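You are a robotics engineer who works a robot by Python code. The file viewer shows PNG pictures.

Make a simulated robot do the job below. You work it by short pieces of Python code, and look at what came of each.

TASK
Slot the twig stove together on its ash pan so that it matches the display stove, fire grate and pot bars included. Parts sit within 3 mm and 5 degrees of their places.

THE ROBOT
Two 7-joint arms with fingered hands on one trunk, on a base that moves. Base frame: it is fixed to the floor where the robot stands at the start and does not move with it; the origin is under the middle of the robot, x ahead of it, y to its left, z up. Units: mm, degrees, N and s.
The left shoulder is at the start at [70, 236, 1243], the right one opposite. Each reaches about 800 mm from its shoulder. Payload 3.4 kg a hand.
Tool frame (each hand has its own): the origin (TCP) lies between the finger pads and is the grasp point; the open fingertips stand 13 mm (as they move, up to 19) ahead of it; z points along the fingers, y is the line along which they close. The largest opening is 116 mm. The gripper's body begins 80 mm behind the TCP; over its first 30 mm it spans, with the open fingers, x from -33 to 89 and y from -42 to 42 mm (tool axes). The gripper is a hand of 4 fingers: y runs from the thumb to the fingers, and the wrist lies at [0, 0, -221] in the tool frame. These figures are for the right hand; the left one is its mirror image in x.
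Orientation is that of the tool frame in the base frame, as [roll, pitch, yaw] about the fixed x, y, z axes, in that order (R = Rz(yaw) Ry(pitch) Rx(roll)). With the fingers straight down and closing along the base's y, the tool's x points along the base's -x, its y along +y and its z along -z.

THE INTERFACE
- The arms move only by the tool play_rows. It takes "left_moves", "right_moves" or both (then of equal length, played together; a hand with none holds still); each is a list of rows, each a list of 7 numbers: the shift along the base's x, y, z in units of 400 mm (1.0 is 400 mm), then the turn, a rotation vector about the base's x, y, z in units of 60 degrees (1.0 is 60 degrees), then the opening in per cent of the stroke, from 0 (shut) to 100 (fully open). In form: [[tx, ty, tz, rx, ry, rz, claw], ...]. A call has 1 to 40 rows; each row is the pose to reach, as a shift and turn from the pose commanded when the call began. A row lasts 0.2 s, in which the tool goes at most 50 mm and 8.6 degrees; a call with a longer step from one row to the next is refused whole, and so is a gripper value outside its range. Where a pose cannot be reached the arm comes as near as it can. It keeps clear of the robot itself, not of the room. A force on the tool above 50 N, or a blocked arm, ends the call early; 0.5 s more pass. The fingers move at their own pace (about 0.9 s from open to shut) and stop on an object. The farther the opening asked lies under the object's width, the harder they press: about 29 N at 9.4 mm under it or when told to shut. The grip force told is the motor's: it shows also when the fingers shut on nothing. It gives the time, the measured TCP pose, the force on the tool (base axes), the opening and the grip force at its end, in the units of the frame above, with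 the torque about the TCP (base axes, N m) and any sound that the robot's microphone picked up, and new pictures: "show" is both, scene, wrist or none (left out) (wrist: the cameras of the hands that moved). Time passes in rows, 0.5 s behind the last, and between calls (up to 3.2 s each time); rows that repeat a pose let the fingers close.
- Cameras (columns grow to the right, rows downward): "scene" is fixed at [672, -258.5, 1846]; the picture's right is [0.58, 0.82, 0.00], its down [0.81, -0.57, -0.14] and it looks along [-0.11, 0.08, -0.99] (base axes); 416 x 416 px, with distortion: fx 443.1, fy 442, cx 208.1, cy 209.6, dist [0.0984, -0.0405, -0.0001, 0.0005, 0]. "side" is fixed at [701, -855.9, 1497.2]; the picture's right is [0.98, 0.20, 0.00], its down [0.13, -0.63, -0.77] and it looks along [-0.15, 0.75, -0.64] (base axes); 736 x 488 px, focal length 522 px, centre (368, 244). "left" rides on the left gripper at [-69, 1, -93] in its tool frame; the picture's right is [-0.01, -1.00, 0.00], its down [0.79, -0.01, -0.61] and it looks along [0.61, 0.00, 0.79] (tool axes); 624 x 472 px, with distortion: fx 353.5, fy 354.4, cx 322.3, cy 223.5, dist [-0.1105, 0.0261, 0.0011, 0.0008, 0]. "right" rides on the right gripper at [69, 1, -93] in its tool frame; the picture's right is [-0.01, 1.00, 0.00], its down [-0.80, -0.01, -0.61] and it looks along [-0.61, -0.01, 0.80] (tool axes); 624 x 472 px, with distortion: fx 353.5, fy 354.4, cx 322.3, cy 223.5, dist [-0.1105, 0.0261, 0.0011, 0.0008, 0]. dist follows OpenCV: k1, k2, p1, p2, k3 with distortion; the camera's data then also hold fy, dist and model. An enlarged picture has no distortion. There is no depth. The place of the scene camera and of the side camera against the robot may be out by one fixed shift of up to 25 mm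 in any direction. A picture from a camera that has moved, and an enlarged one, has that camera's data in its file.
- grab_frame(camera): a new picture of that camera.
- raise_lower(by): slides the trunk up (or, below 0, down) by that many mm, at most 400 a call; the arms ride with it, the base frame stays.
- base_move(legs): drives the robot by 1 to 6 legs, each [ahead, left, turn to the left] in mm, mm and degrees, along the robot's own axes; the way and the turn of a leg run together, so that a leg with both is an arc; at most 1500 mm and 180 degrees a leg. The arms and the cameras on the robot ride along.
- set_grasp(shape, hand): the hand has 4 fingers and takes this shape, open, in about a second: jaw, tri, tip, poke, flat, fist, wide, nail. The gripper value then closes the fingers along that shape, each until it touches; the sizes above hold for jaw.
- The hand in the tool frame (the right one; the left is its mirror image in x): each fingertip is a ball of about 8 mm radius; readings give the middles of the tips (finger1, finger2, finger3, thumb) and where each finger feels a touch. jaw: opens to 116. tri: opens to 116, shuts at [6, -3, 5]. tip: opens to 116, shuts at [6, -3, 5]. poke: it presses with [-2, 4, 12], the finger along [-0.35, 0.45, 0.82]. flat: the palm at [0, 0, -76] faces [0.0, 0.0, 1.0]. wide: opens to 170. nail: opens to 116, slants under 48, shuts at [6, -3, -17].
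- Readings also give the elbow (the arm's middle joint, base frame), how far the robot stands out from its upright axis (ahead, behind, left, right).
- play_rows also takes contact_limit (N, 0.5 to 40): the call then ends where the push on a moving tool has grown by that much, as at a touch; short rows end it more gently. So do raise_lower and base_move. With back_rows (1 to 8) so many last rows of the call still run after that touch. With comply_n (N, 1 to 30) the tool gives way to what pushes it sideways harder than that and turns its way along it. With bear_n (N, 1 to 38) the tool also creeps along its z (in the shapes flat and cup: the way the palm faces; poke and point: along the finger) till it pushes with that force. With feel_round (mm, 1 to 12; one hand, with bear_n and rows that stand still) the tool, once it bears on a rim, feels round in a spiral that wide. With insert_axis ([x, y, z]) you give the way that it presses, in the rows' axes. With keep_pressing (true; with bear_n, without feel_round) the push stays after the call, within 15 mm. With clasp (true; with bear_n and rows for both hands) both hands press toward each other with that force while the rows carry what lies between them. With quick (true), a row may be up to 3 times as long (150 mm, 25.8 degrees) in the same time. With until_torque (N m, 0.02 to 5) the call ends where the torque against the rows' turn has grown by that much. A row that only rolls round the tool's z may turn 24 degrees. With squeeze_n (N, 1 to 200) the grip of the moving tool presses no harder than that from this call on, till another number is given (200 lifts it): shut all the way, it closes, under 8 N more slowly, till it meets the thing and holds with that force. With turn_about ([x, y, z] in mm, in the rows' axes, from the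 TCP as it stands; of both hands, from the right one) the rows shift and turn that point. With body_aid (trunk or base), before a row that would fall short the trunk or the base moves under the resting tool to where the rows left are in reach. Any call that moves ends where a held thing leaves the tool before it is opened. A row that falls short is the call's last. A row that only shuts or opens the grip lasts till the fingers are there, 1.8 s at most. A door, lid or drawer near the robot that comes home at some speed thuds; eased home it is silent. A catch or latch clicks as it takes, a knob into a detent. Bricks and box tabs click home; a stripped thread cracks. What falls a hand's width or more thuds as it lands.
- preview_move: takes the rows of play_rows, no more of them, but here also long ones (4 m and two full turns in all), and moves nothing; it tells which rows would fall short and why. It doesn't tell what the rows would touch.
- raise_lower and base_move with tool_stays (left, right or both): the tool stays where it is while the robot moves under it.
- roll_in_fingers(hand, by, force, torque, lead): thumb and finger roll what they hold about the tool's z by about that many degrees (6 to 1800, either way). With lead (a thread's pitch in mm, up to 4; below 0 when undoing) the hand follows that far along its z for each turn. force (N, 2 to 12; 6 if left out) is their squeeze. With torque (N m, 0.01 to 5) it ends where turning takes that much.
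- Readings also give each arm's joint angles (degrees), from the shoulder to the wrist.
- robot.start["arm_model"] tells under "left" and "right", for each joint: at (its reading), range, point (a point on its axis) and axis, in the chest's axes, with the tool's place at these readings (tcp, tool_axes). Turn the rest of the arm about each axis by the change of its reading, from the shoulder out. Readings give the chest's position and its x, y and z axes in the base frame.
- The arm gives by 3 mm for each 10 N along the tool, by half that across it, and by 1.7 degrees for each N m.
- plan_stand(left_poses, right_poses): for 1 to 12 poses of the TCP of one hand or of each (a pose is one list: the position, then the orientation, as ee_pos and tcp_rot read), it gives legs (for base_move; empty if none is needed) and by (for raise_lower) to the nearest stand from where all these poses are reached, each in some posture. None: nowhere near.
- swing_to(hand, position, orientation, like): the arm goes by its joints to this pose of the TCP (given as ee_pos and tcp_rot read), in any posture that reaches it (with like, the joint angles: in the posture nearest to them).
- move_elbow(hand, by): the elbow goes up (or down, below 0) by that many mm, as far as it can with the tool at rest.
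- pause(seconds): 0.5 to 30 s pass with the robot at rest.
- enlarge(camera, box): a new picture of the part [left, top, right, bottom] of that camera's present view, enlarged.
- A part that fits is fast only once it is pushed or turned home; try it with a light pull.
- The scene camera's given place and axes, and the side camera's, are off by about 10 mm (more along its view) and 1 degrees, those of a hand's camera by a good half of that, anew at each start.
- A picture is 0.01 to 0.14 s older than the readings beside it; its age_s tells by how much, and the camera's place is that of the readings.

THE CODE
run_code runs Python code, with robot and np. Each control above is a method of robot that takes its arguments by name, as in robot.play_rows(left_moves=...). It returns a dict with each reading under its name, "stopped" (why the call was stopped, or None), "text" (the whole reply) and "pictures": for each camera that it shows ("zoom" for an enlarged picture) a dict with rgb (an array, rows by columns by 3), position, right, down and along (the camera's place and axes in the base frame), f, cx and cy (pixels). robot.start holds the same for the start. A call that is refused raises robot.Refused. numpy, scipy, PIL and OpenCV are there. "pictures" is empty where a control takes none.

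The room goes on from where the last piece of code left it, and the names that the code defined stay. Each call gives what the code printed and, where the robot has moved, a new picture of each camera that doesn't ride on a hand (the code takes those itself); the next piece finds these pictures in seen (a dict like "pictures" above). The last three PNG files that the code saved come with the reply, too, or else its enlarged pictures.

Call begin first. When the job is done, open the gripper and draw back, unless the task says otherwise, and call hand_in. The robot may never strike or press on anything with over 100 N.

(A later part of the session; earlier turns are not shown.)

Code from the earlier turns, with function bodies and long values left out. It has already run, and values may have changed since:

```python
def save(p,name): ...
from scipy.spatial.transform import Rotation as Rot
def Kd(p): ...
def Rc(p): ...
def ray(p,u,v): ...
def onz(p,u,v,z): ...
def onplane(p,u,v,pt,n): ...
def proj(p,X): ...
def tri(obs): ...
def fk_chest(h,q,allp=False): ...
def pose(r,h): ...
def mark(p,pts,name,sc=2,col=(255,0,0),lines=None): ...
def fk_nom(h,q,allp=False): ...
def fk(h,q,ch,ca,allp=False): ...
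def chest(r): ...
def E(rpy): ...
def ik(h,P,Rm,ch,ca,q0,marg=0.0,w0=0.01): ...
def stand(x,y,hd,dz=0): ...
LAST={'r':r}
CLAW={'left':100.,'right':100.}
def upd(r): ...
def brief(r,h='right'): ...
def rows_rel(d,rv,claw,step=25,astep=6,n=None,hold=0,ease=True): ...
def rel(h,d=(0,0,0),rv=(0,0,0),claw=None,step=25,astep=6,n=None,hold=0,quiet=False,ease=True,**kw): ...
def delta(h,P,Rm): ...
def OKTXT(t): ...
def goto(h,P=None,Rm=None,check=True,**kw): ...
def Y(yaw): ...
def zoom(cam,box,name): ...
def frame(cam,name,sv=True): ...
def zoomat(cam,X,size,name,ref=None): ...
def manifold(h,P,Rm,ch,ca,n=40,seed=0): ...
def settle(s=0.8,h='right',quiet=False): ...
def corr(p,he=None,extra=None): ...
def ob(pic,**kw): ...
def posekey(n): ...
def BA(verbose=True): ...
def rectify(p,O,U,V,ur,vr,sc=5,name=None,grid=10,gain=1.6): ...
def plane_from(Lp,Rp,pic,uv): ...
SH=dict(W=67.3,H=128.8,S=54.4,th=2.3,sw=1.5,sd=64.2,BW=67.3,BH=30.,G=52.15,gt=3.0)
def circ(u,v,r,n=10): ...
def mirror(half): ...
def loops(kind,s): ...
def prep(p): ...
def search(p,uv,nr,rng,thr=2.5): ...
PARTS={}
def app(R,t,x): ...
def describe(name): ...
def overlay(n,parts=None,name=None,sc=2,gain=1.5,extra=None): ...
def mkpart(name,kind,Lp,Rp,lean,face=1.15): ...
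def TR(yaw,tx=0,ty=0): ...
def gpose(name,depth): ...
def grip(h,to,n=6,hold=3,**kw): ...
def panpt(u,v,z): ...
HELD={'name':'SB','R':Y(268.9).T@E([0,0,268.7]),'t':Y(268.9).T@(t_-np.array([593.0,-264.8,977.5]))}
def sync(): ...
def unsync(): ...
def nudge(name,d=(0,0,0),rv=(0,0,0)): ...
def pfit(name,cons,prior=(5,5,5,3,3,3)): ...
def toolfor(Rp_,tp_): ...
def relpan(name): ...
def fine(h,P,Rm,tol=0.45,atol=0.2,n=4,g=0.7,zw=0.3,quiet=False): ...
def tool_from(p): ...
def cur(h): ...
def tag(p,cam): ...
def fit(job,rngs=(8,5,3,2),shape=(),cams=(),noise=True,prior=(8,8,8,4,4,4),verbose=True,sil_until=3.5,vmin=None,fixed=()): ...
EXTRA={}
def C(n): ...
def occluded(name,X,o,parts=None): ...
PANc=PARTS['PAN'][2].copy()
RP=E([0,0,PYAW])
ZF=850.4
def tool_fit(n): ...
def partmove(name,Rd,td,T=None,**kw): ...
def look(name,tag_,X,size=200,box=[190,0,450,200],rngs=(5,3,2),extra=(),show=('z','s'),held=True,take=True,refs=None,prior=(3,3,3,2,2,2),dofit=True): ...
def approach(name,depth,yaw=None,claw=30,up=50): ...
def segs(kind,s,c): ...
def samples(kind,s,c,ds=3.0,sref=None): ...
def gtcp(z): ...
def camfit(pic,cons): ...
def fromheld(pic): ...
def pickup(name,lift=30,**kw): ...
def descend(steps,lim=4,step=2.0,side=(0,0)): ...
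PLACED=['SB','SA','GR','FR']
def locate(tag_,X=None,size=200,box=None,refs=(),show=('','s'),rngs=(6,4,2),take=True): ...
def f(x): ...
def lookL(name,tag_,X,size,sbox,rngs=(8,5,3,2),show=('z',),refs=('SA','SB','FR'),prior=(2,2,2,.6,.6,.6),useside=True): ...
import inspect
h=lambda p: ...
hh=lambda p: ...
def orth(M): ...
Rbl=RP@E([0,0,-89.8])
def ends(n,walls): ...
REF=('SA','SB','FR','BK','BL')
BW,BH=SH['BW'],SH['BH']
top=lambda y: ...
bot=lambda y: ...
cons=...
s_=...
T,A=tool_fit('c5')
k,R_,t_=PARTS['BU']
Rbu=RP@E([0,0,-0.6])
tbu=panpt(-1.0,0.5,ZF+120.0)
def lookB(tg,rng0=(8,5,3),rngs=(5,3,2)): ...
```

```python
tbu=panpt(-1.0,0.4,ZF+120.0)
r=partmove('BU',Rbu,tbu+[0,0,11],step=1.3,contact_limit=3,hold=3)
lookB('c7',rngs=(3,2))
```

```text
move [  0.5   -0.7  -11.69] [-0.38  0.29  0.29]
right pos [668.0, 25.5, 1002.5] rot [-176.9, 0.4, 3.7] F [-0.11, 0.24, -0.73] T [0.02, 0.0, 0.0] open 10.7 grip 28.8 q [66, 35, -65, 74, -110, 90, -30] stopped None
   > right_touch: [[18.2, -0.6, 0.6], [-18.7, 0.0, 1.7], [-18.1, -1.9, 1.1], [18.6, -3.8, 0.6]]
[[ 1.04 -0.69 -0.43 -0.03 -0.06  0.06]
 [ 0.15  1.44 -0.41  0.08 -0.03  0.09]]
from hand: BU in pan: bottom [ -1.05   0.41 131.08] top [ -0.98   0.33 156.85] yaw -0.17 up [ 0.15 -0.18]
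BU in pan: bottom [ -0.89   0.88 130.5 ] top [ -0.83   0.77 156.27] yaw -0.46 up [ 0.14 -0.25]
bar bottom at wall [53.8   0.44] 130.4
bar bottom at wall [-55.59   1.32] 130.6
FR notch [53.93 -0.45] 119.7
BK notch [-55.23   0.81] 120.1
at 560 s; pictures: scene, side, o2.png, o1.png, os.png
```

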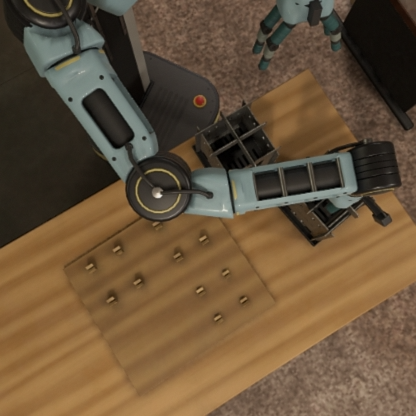

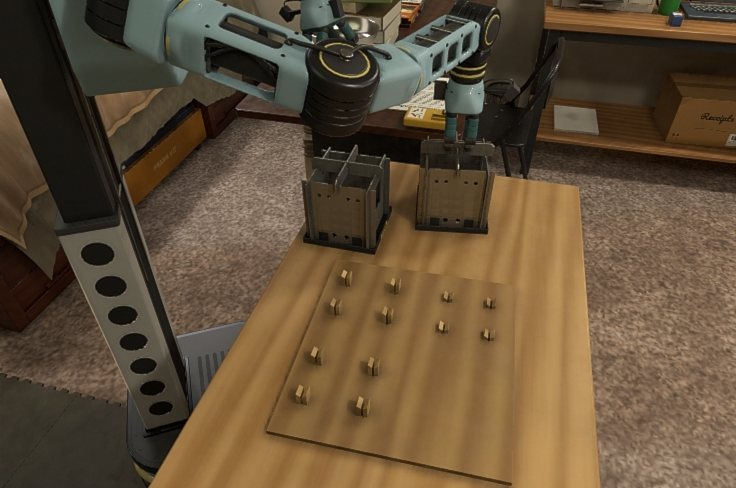

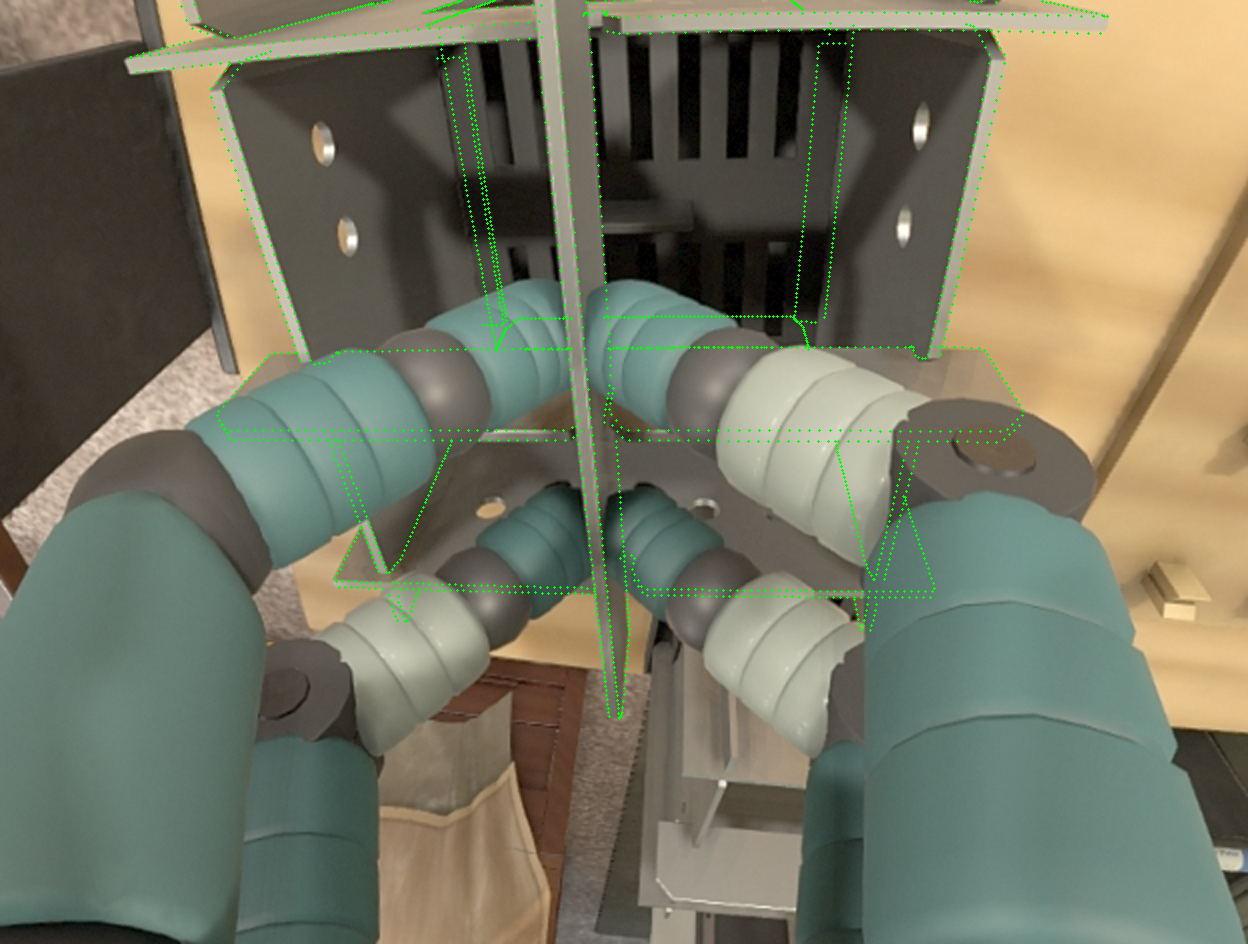

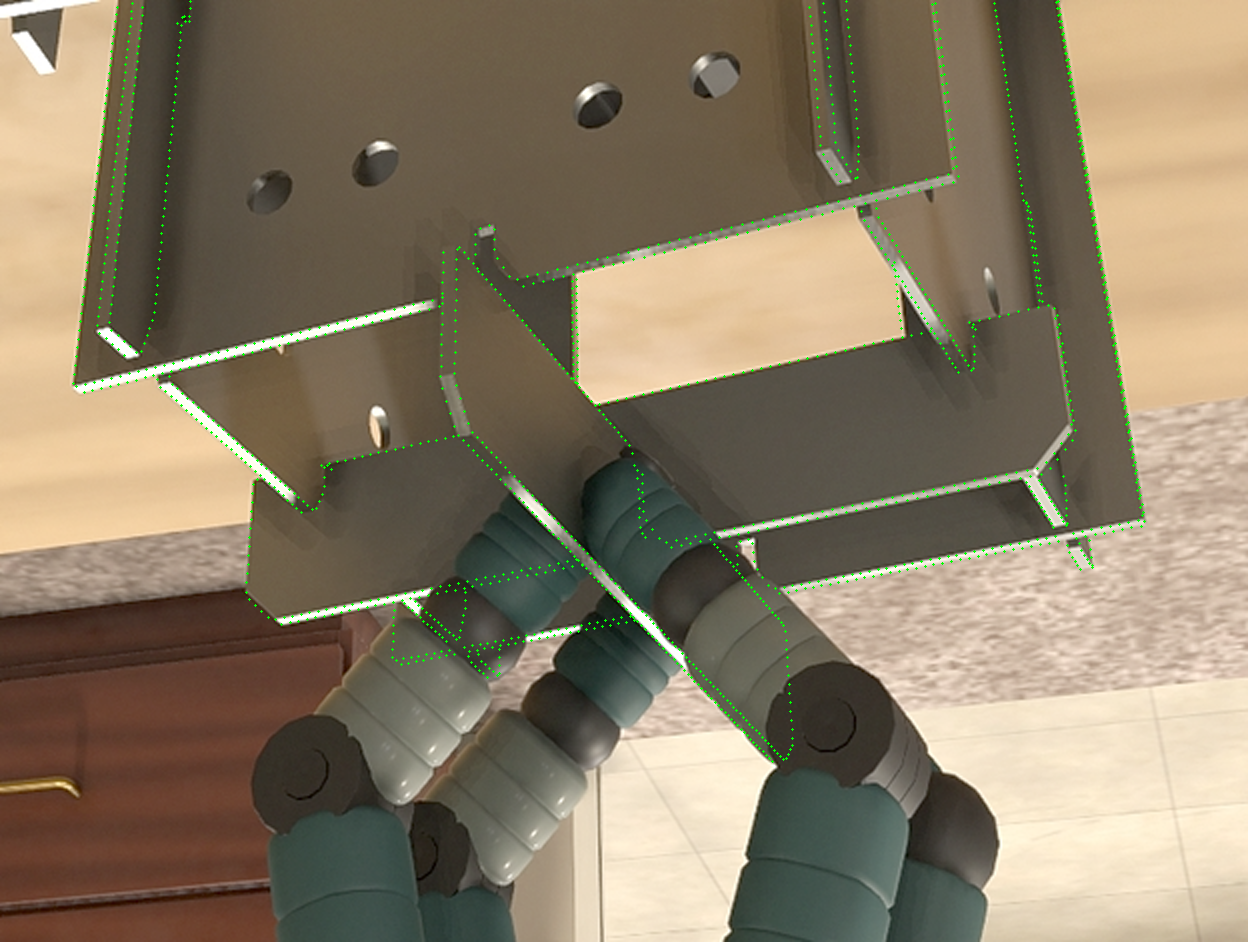

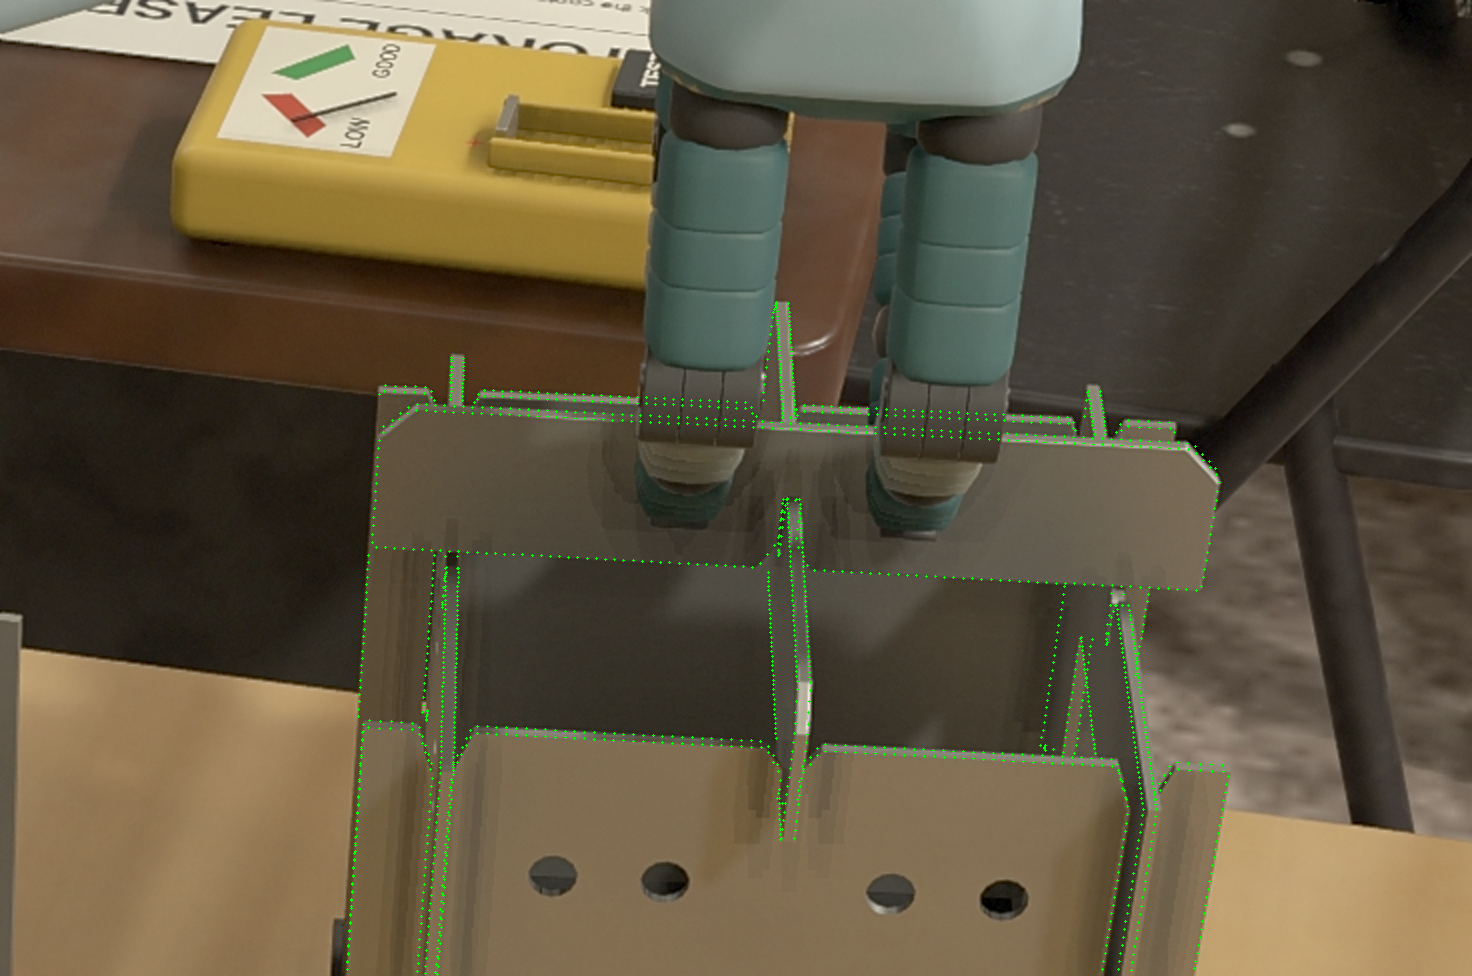

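```python
r=descend([6,3,3],lim=3,step=0.8,side=(-0.1,-0.45))
lookB('c8',rngs=(3,2))
```

```text
z 998.3 F(pan) [ 0.28  0.12 -0.31] T [-0.02  0.01  0.02]
z 995.0 F(pan) [-0.24  0.13 -0.57] T [ 0.02  0.01 -0.03]
right pos [670.8, 24.9, 993.8] rot [-176.9, 0.1, 3.8] F [0.02, 0.52, 2.89] T [-0.01, -0.06, -0.01] open 10.7 grip 28.7 q [66, 35, -66, 74, -110, 89, -30] stopped stopped in row 8 (right hand): the force on the tool changed by as much as was asked; the commanded pose now lies on the row's line, as far along as the tool got
   > right_touch: [[17.7, -0.6, 1.7], [-19.6, -0.2, 0.7], [-18.6, -2.2, 1.1], [19.3, -2.6, 1.0]]
z 993.8 F(pan) [0.07 0.52 2.89] T [-0.02 -0.06 -0.01]
[[ 1.09 -0.84 -1.23  0.1   0.12  0.02]
 [ 0.33  1.05 -0.99  0.04 -0.04  0.  ]]
from hand: BU in pan: bottom [  0.15  -1.12 121.39] top [  0.18  -1.23 147.16] yaw -0.08 up [ 0.06 -0.25]
BU in pan: bottom [ -0.08  -0.94 120.71] top [ -0.02  -1.26 146.48] yaw -0.12 up [ 0.13 -0.69]
bar bottom at wall [54.62 -1.05] 120.6
bar bottom at wall [-54.77  -0.83] 120.8
FR notch [53.92 -0.45] 119.7
BK notch [-55.23   0.81] 120.2
at 567 s; pictures: scene, side, o2.png, o1.png, os.png
```

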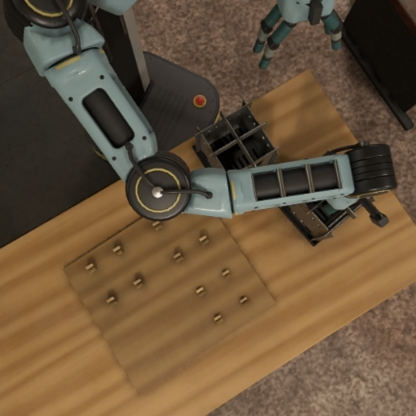

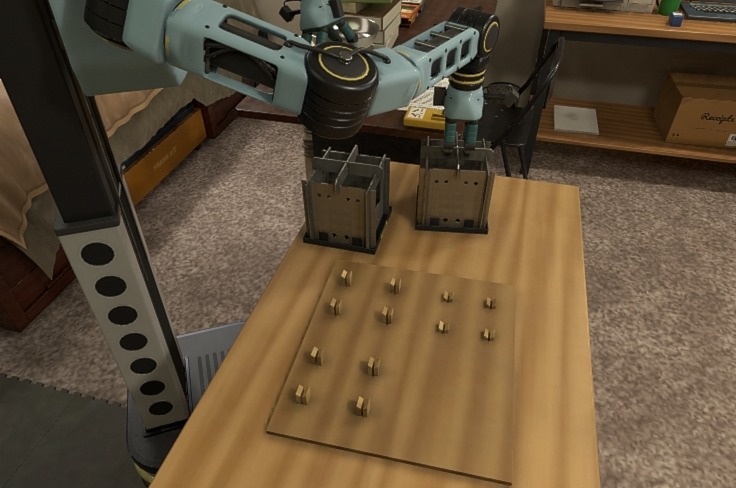

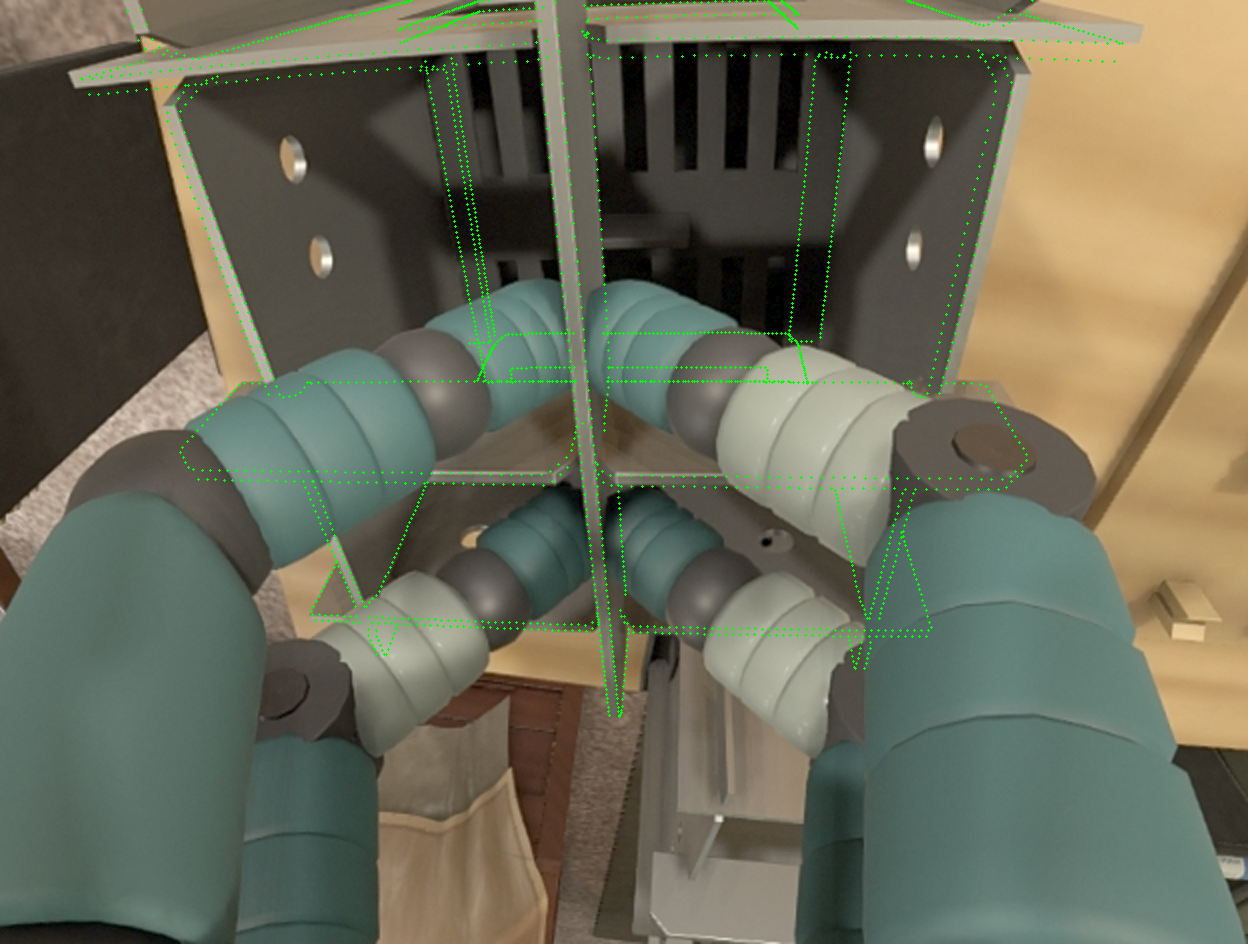

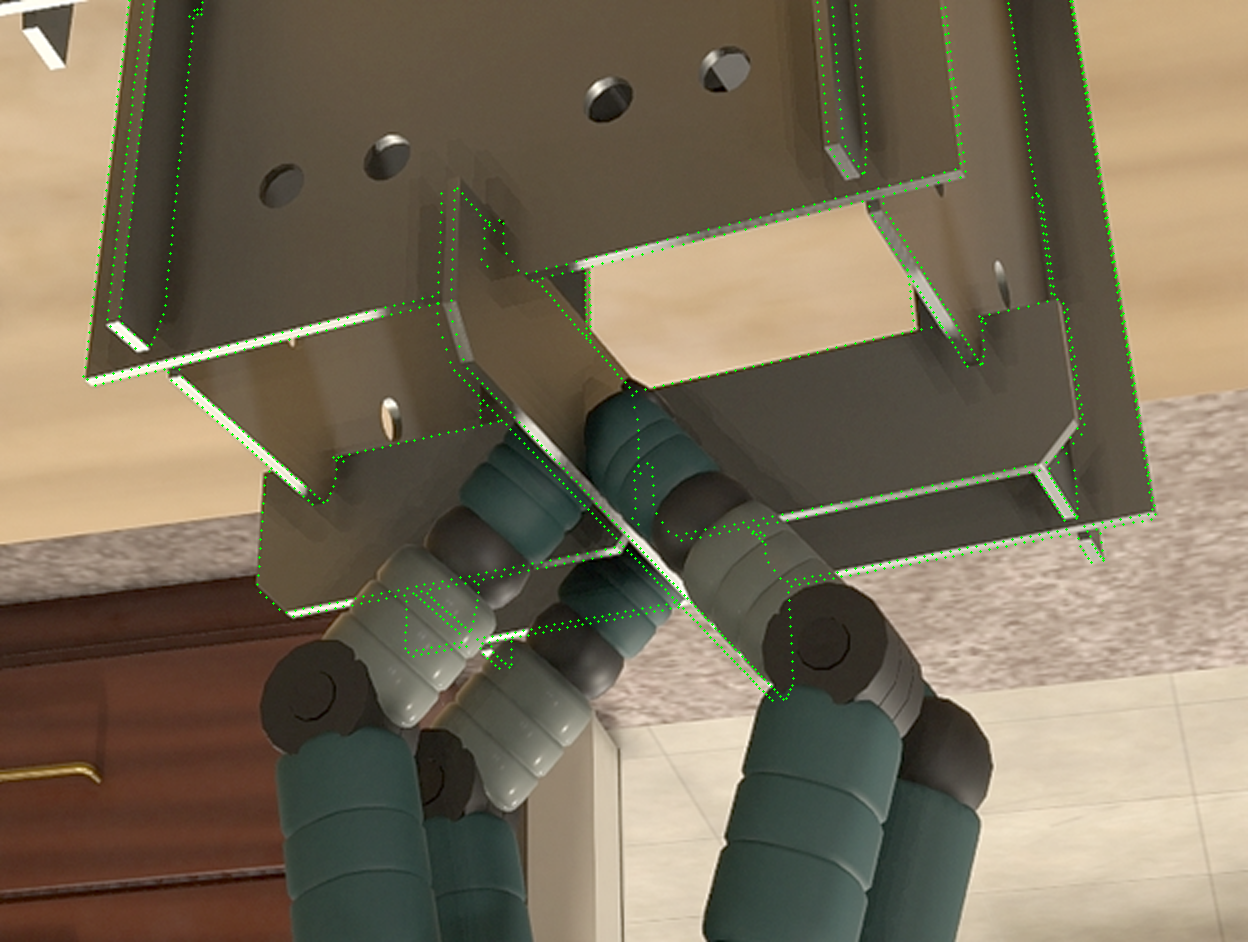

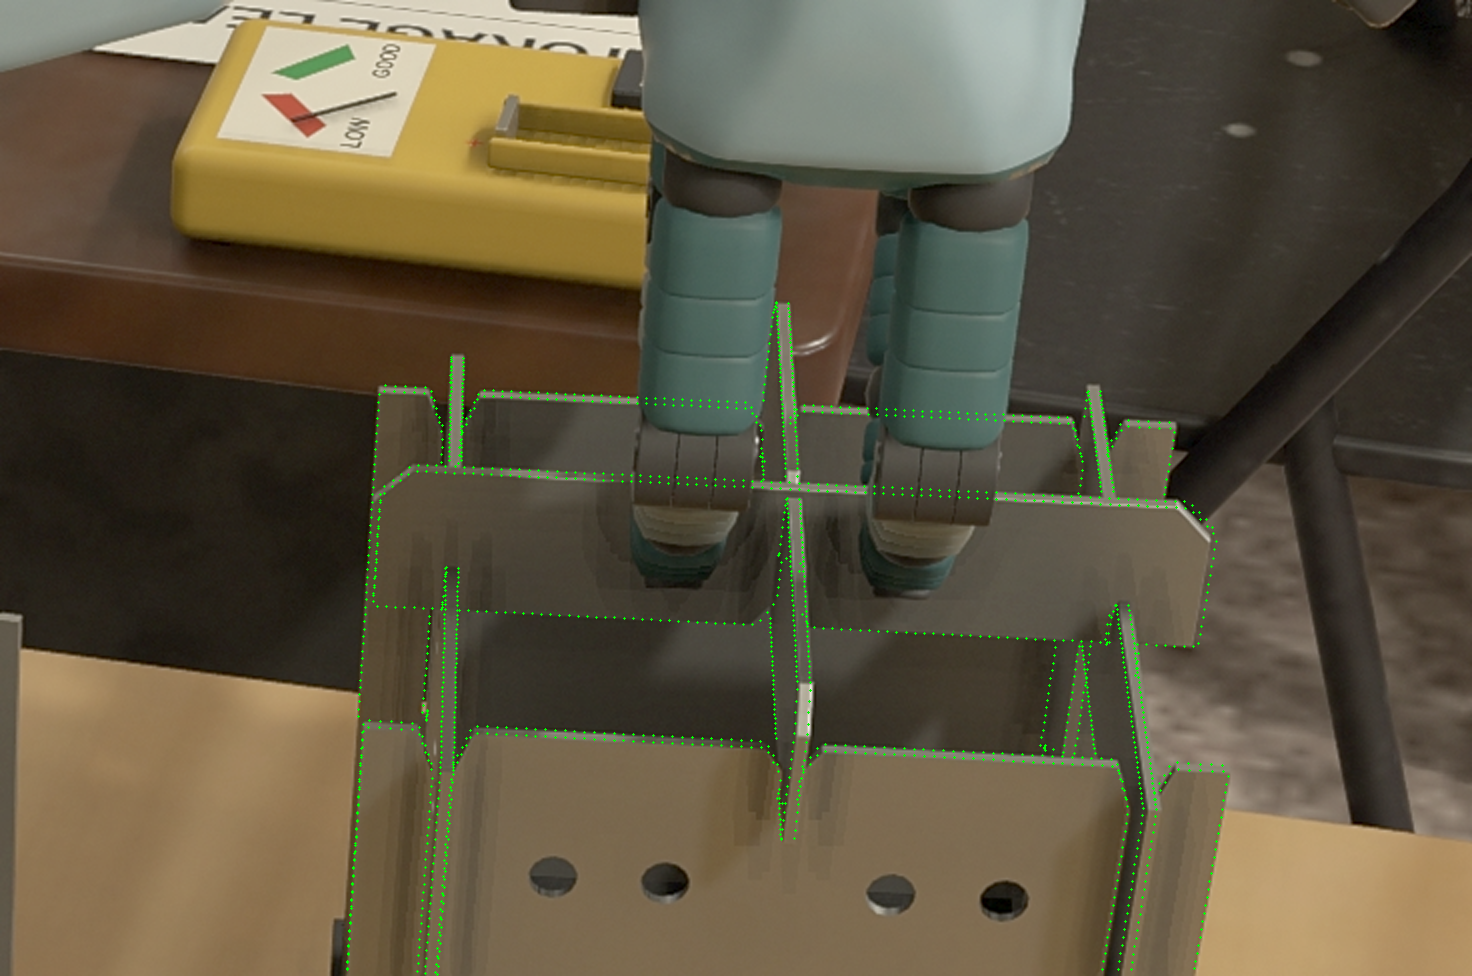

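```python
rows=[[0,0,z/400,0,0,0,float(c)] for z,c in zip([0.5,1,1.5,2,2,2,2,2,2,2,2],[2,4,6,8,10,13,16,19,22,22,22])]
CLAW['right']=22.; r=upd(robot.play_rows(right_moves=rows)); brief(r,'right')
r=rel('right',[0,0,45],step=5,hold=1,contact_limit=4)
HELD['name']=None; PLACED.append('BU')
goto('right',panpt(30,-25,1085),Y(-10),claw=95,hold=3,step=15)
frame('right','x1',False); zoomat('right',panpt(0,0,ZF+110),190,'x1z'); zoomat('left',panpt(0,0,ZF+80),240,'x1l'); zoom('side',[400,115,510,245],'x1s')
PARTS['BU']=('barU',Rbu,panpt(-0.6,0,ZF+120.1))
ALL=['SA','SB','FR','BK','BL','BU']
J={k:['x1','x1z','x1l','x1s'] for k in ALL+['PAN']}
fit(J,rngs=(8,6,4),fixed=ALL+['PAN'],verbose=False)
fitw(J,rngs=(4,3,2),fixed=['PAN'],prior=(2,2,2,1,1,1),verbose=False); print(LAST['x'])
for k in ALL: relpan(k)
overlay('x1z',PLACED+['PAN'],'oz.png'); overlay('x1l',PLACED+['PAN'],'os.png')
```

```text
right pos [667.7, 26.0, 995.1] rot [-176.9, 0.2, 3.7] F [-0.09, 0.13, 0.26] T [0.01, -0.01, -0.02] open 25.7 grip 0.1 q [66, 35, -66, 74, -110, 89, -30] stopped None
right pos [667.8, 26.0, 1038.8] rot [-176.9, 0.2, 3.6] F [0.9, 0.0, -0.3] T [-0.02, -0.03, 0.02] open 25.6 grip 0.0 q [70, 36, -64, 76, -108, 94, -28] stopped None
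right pos [699.5, 3.5, 1085.8] rot [180.0, 0.0, -10.0] F [-0.56, -0.32, 0.07] T [0.02, -0.02, -0.04] open 110.4 grip 0.0 q [76, 35, -63, 69, -108, 101, -21] stopped None
([('left', np.float64(332.1), np.float64(129.1), np.float64(1171.7)), ('right', np.float64(767.9), np.float64(-8.7), np.float64(1177.1))], array([[ 0.11, -0.58, -1.18,  0.1 ,  0.01,  0.01],
       [ 1.03,  1.01, -0.09,  0.07, -0.11, -0.04]]))
SA in pan: bottom [ -0.77 -54.88   0.92] top [ -0.56 -54.47 130.  ] yaw 179.80 up [0.09 0.19]
SB in pan: bottom [-0.81 54.44  1.31] top [ -1.03  54.64 130.39] yaw -0.07 up [-0.1   0.08]
FR in pan: bottom [54.35 -0.53  0.61] top [ 54.25  -0.3  129.69] yaw -89.67 up [-0.04  0.1 ]
BK in pan: bottom [-55.27   0.17   1.03] top [-55.08   0.15 130.11] yaw 90.20 up [ 0.08 -0.01]
BL in pan: bottom [ -0.86   0.07 120.02] top [ -0.39   0.04 145.78] yaw -89.82 up [ 1.04 -0.06]
BU in pan: bottom [ -0.14  -0.34 120.24] top [ -0.11  -0.25 146.01] yaw -0.21 up [0.06 0.19]
at 574 s; pictures: scene, side, x1s.png, oz.png, os.png
```

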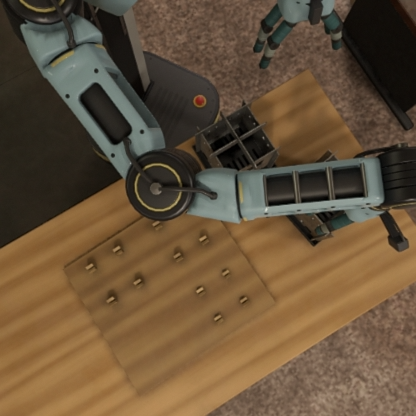

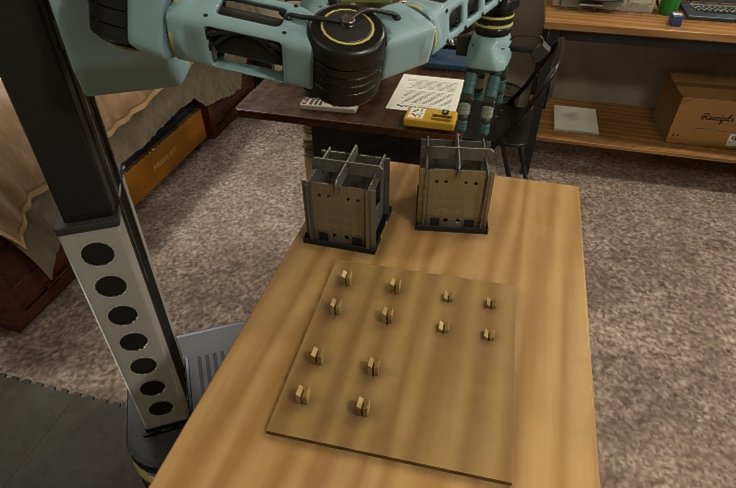

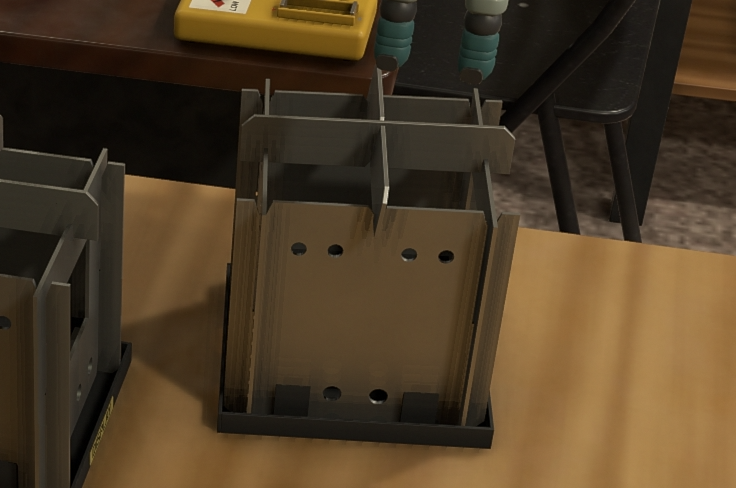

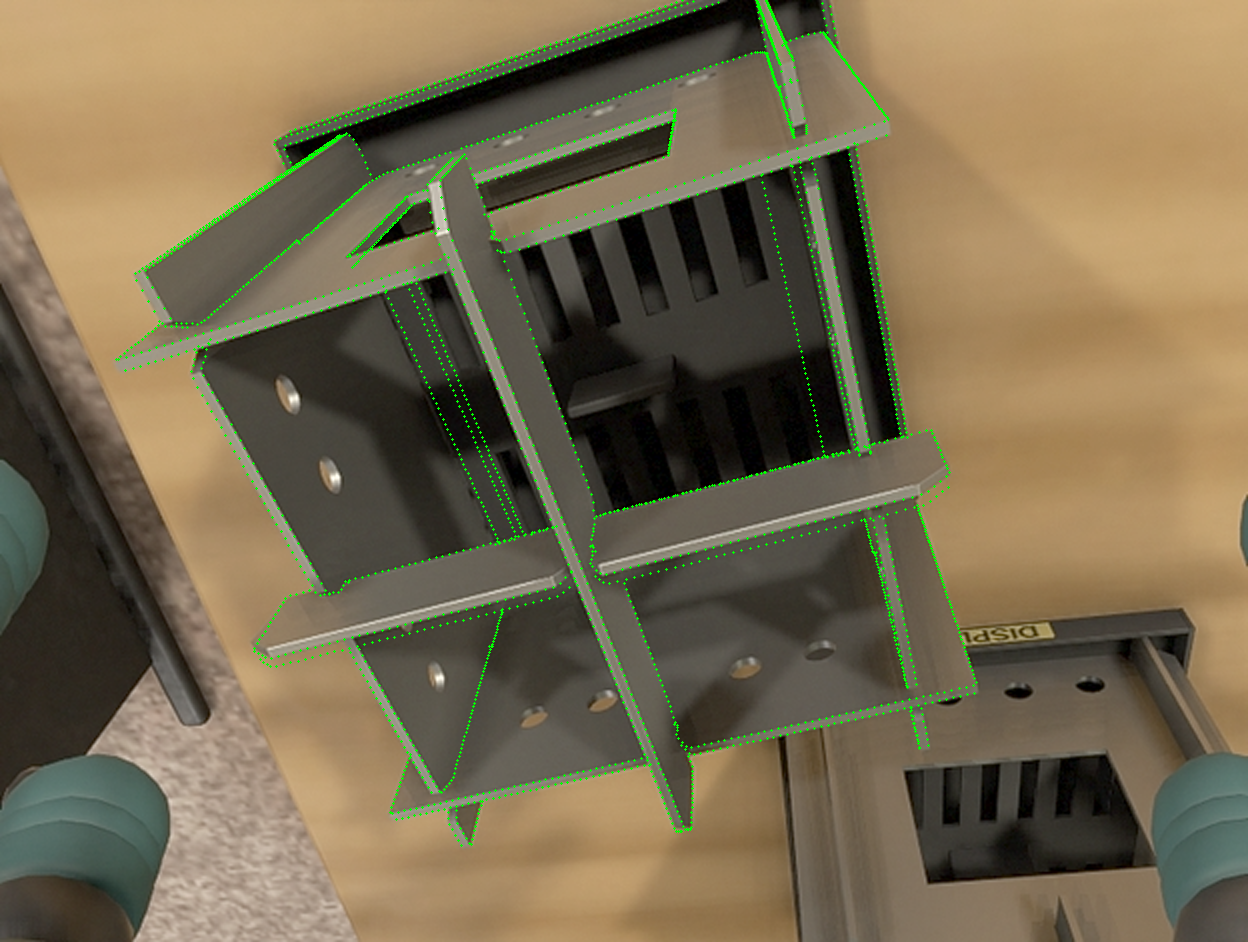

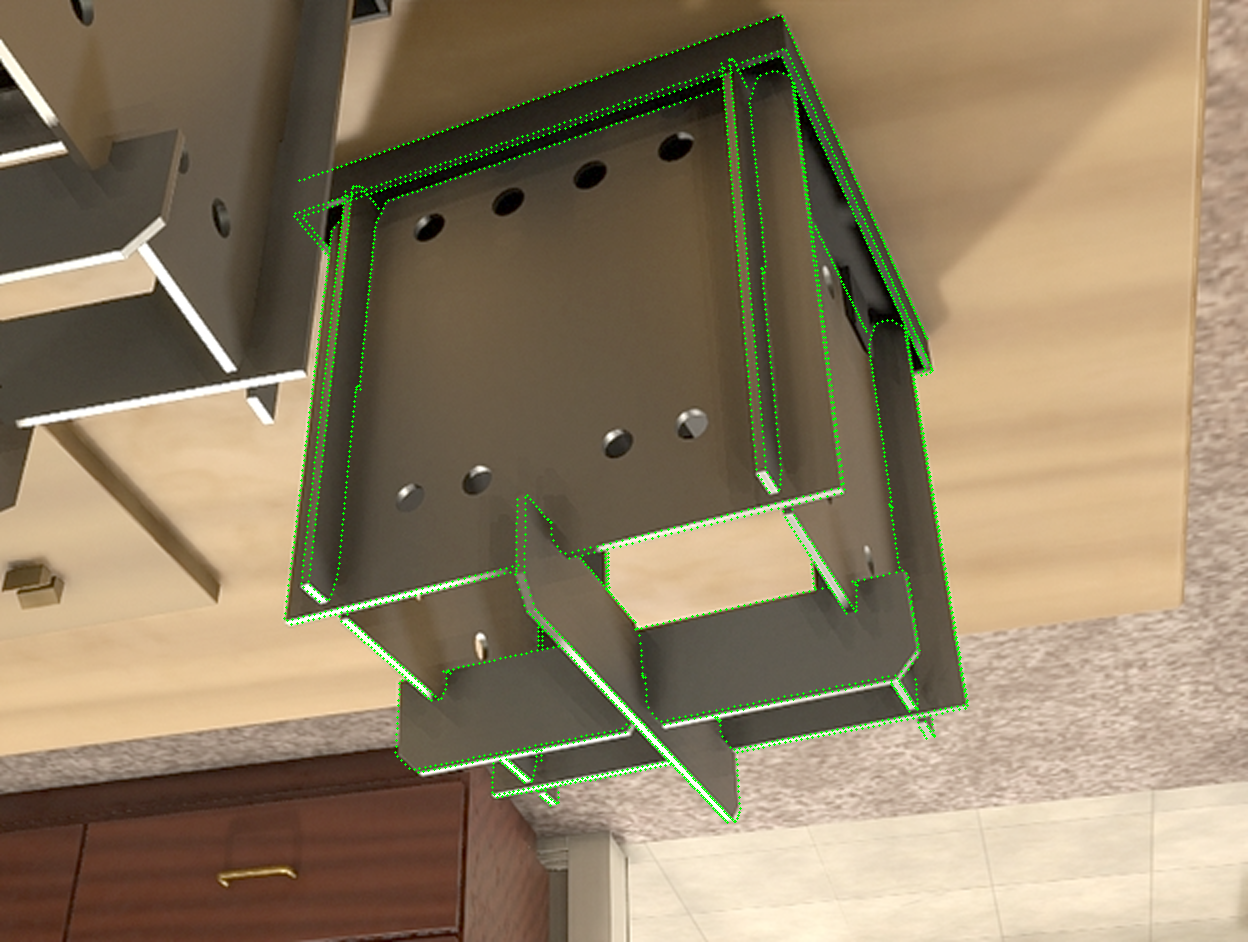

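```python
zoom('side',[425,125,495,180],'x2s')
k,R_,t_=PARTS['BL']; PARTS['BL']=(k,Rot.from_rotvec(RP@np.radians([0,6,0])).as_matrix()@Rbl,panpt(-1.0,0.05,ZF+120.1))
J={k:['x1','x1z','x1l','x1s','x2s'] for k in ALL+['PAN']}
fitw(J,rngs=(3,2),fixed=['PAN'],prior=(1,1,1,2,2,1),verbose=False)
for k in ALL: relpan(k)
overlay('x1z',PLACED+['PAN'],'oz.png'); overlay('x2s',PLACED+['PAN'],'os.png')
```

```text
SA in pan: bottom [ -0.74 -54.89   0.95] top [ -0.57 -54.55 130.02] yaw 179.83 up [0.08 0.15]
SB in pan: bottom [-1.12 54.59  1.24] top [ -1.15  54.64 130.32] yaw -0.04 up [-0.01  0.02]
FR in pan: bottom [54.25 -0.49  0.81] top [ 54.28  -0.33 129.89] yaw -89.64 up [0.01 0.07]
BK in pan: bottom [-55.34   0.12   1.12] top [-55.08   0.06 130.2 ] yaw 90.25 up [ 0.11 -0.03]
BL in pan: bottom [ -0.97   0.05 120.11] top [  1.74   0.03 145.74] yaw -89.73 up [ 6.03 -0.04]
BU in pan: bottom [ -0.13  -0.4  120.24] top [ -0.1   -0.34 146.01] yaw -0.19 up [0.06 0.13]
at 574 s; pictures: x2s.png, oz.png, os.png
```

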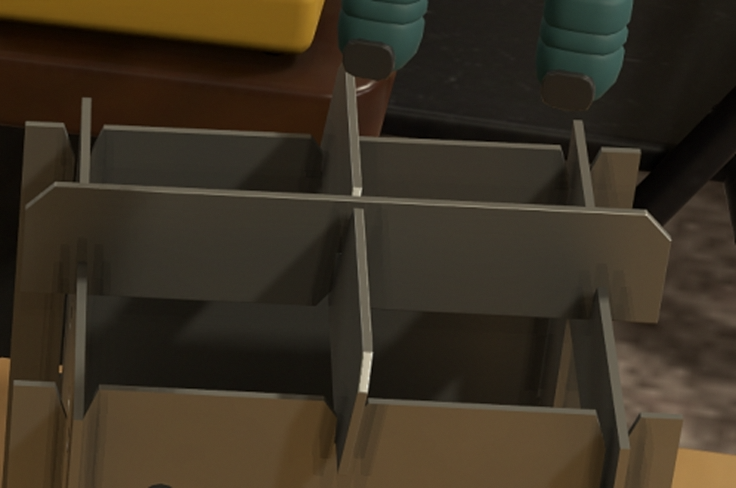

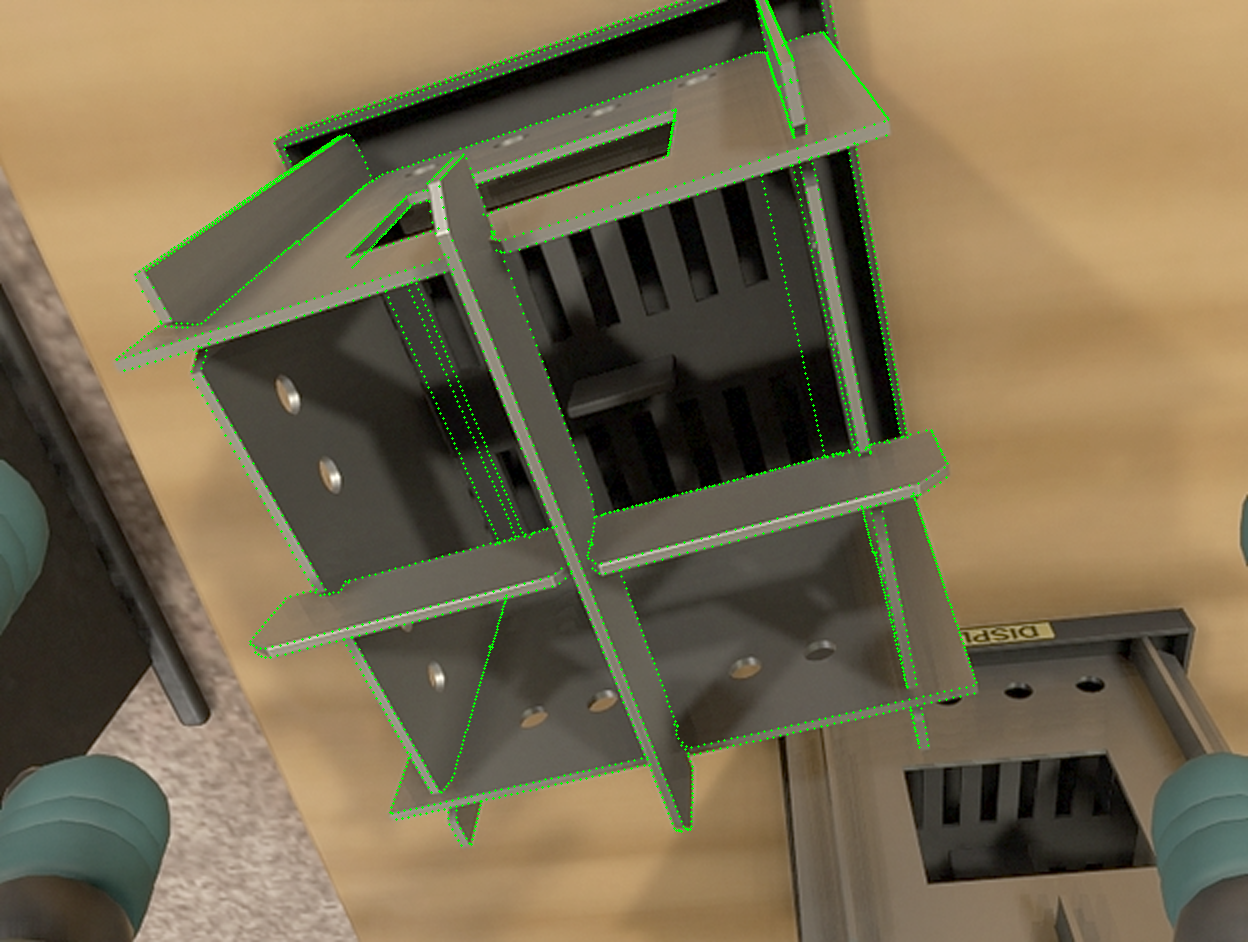

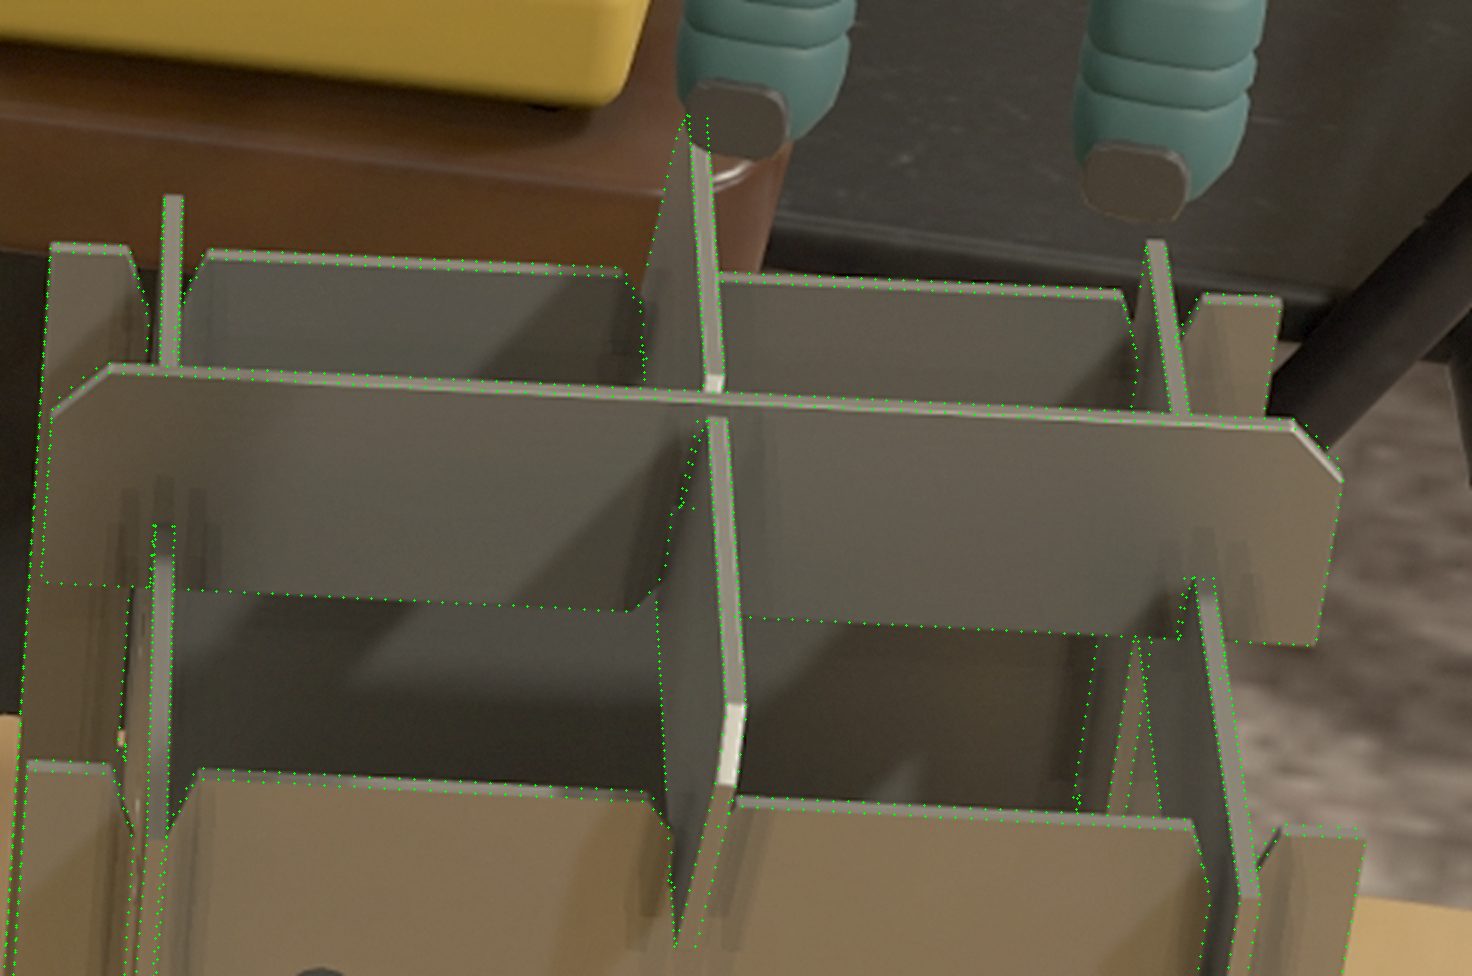

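```python
goto('right',panpt(0,0,1055),Y(-84.5),claw=22,hold=2,astep=7,quiet=True)
goto('right',panpt(-1,0,1020),Y(-84.5),step=8,hold=3)
def handpos(tg,rng0=(8,5,3),refs=('SA','SB','FR','BK','BU')):
    frame('right',tg,False); zoom('right',[190,0,450,200],tg+'r'); zoom('side',[425,125,495,180],tg+'s')
    EXTRA.pop(posekey(tg),None)
    fit({k:[tg,tg+'r'] for k in refs},rngs=rng0,fixed=list(refs),verbose=False)
    T,A=tool_fit(tg); q=(T-PANc)@RP; q[2]=T[2]-ZF; print('TCP in pan',q,'corr',LAST['x'][1]); return T,A
T,A=handpos('y1'); overlay('y1',PLACED,'oz.png')
```

```text
right pos [667.2, 26.3, 1019.5] rot [179.7, -0.3, -84.8] F [0.1, 0.11, 0.16] T [0.0, 0.03, 0.0] open 24.7 grip 0.0 q [66, 32, -61, 73, -114, 97, 59] stopped None
TCP in pan [ -1.87  -0.19 169.03] corr [[-0.2   0.76 -0.69 -0.01 -0.08  0.01]]
at 580 s; pictures: scene, side, y1r.png, y1s.png, oz.png
```

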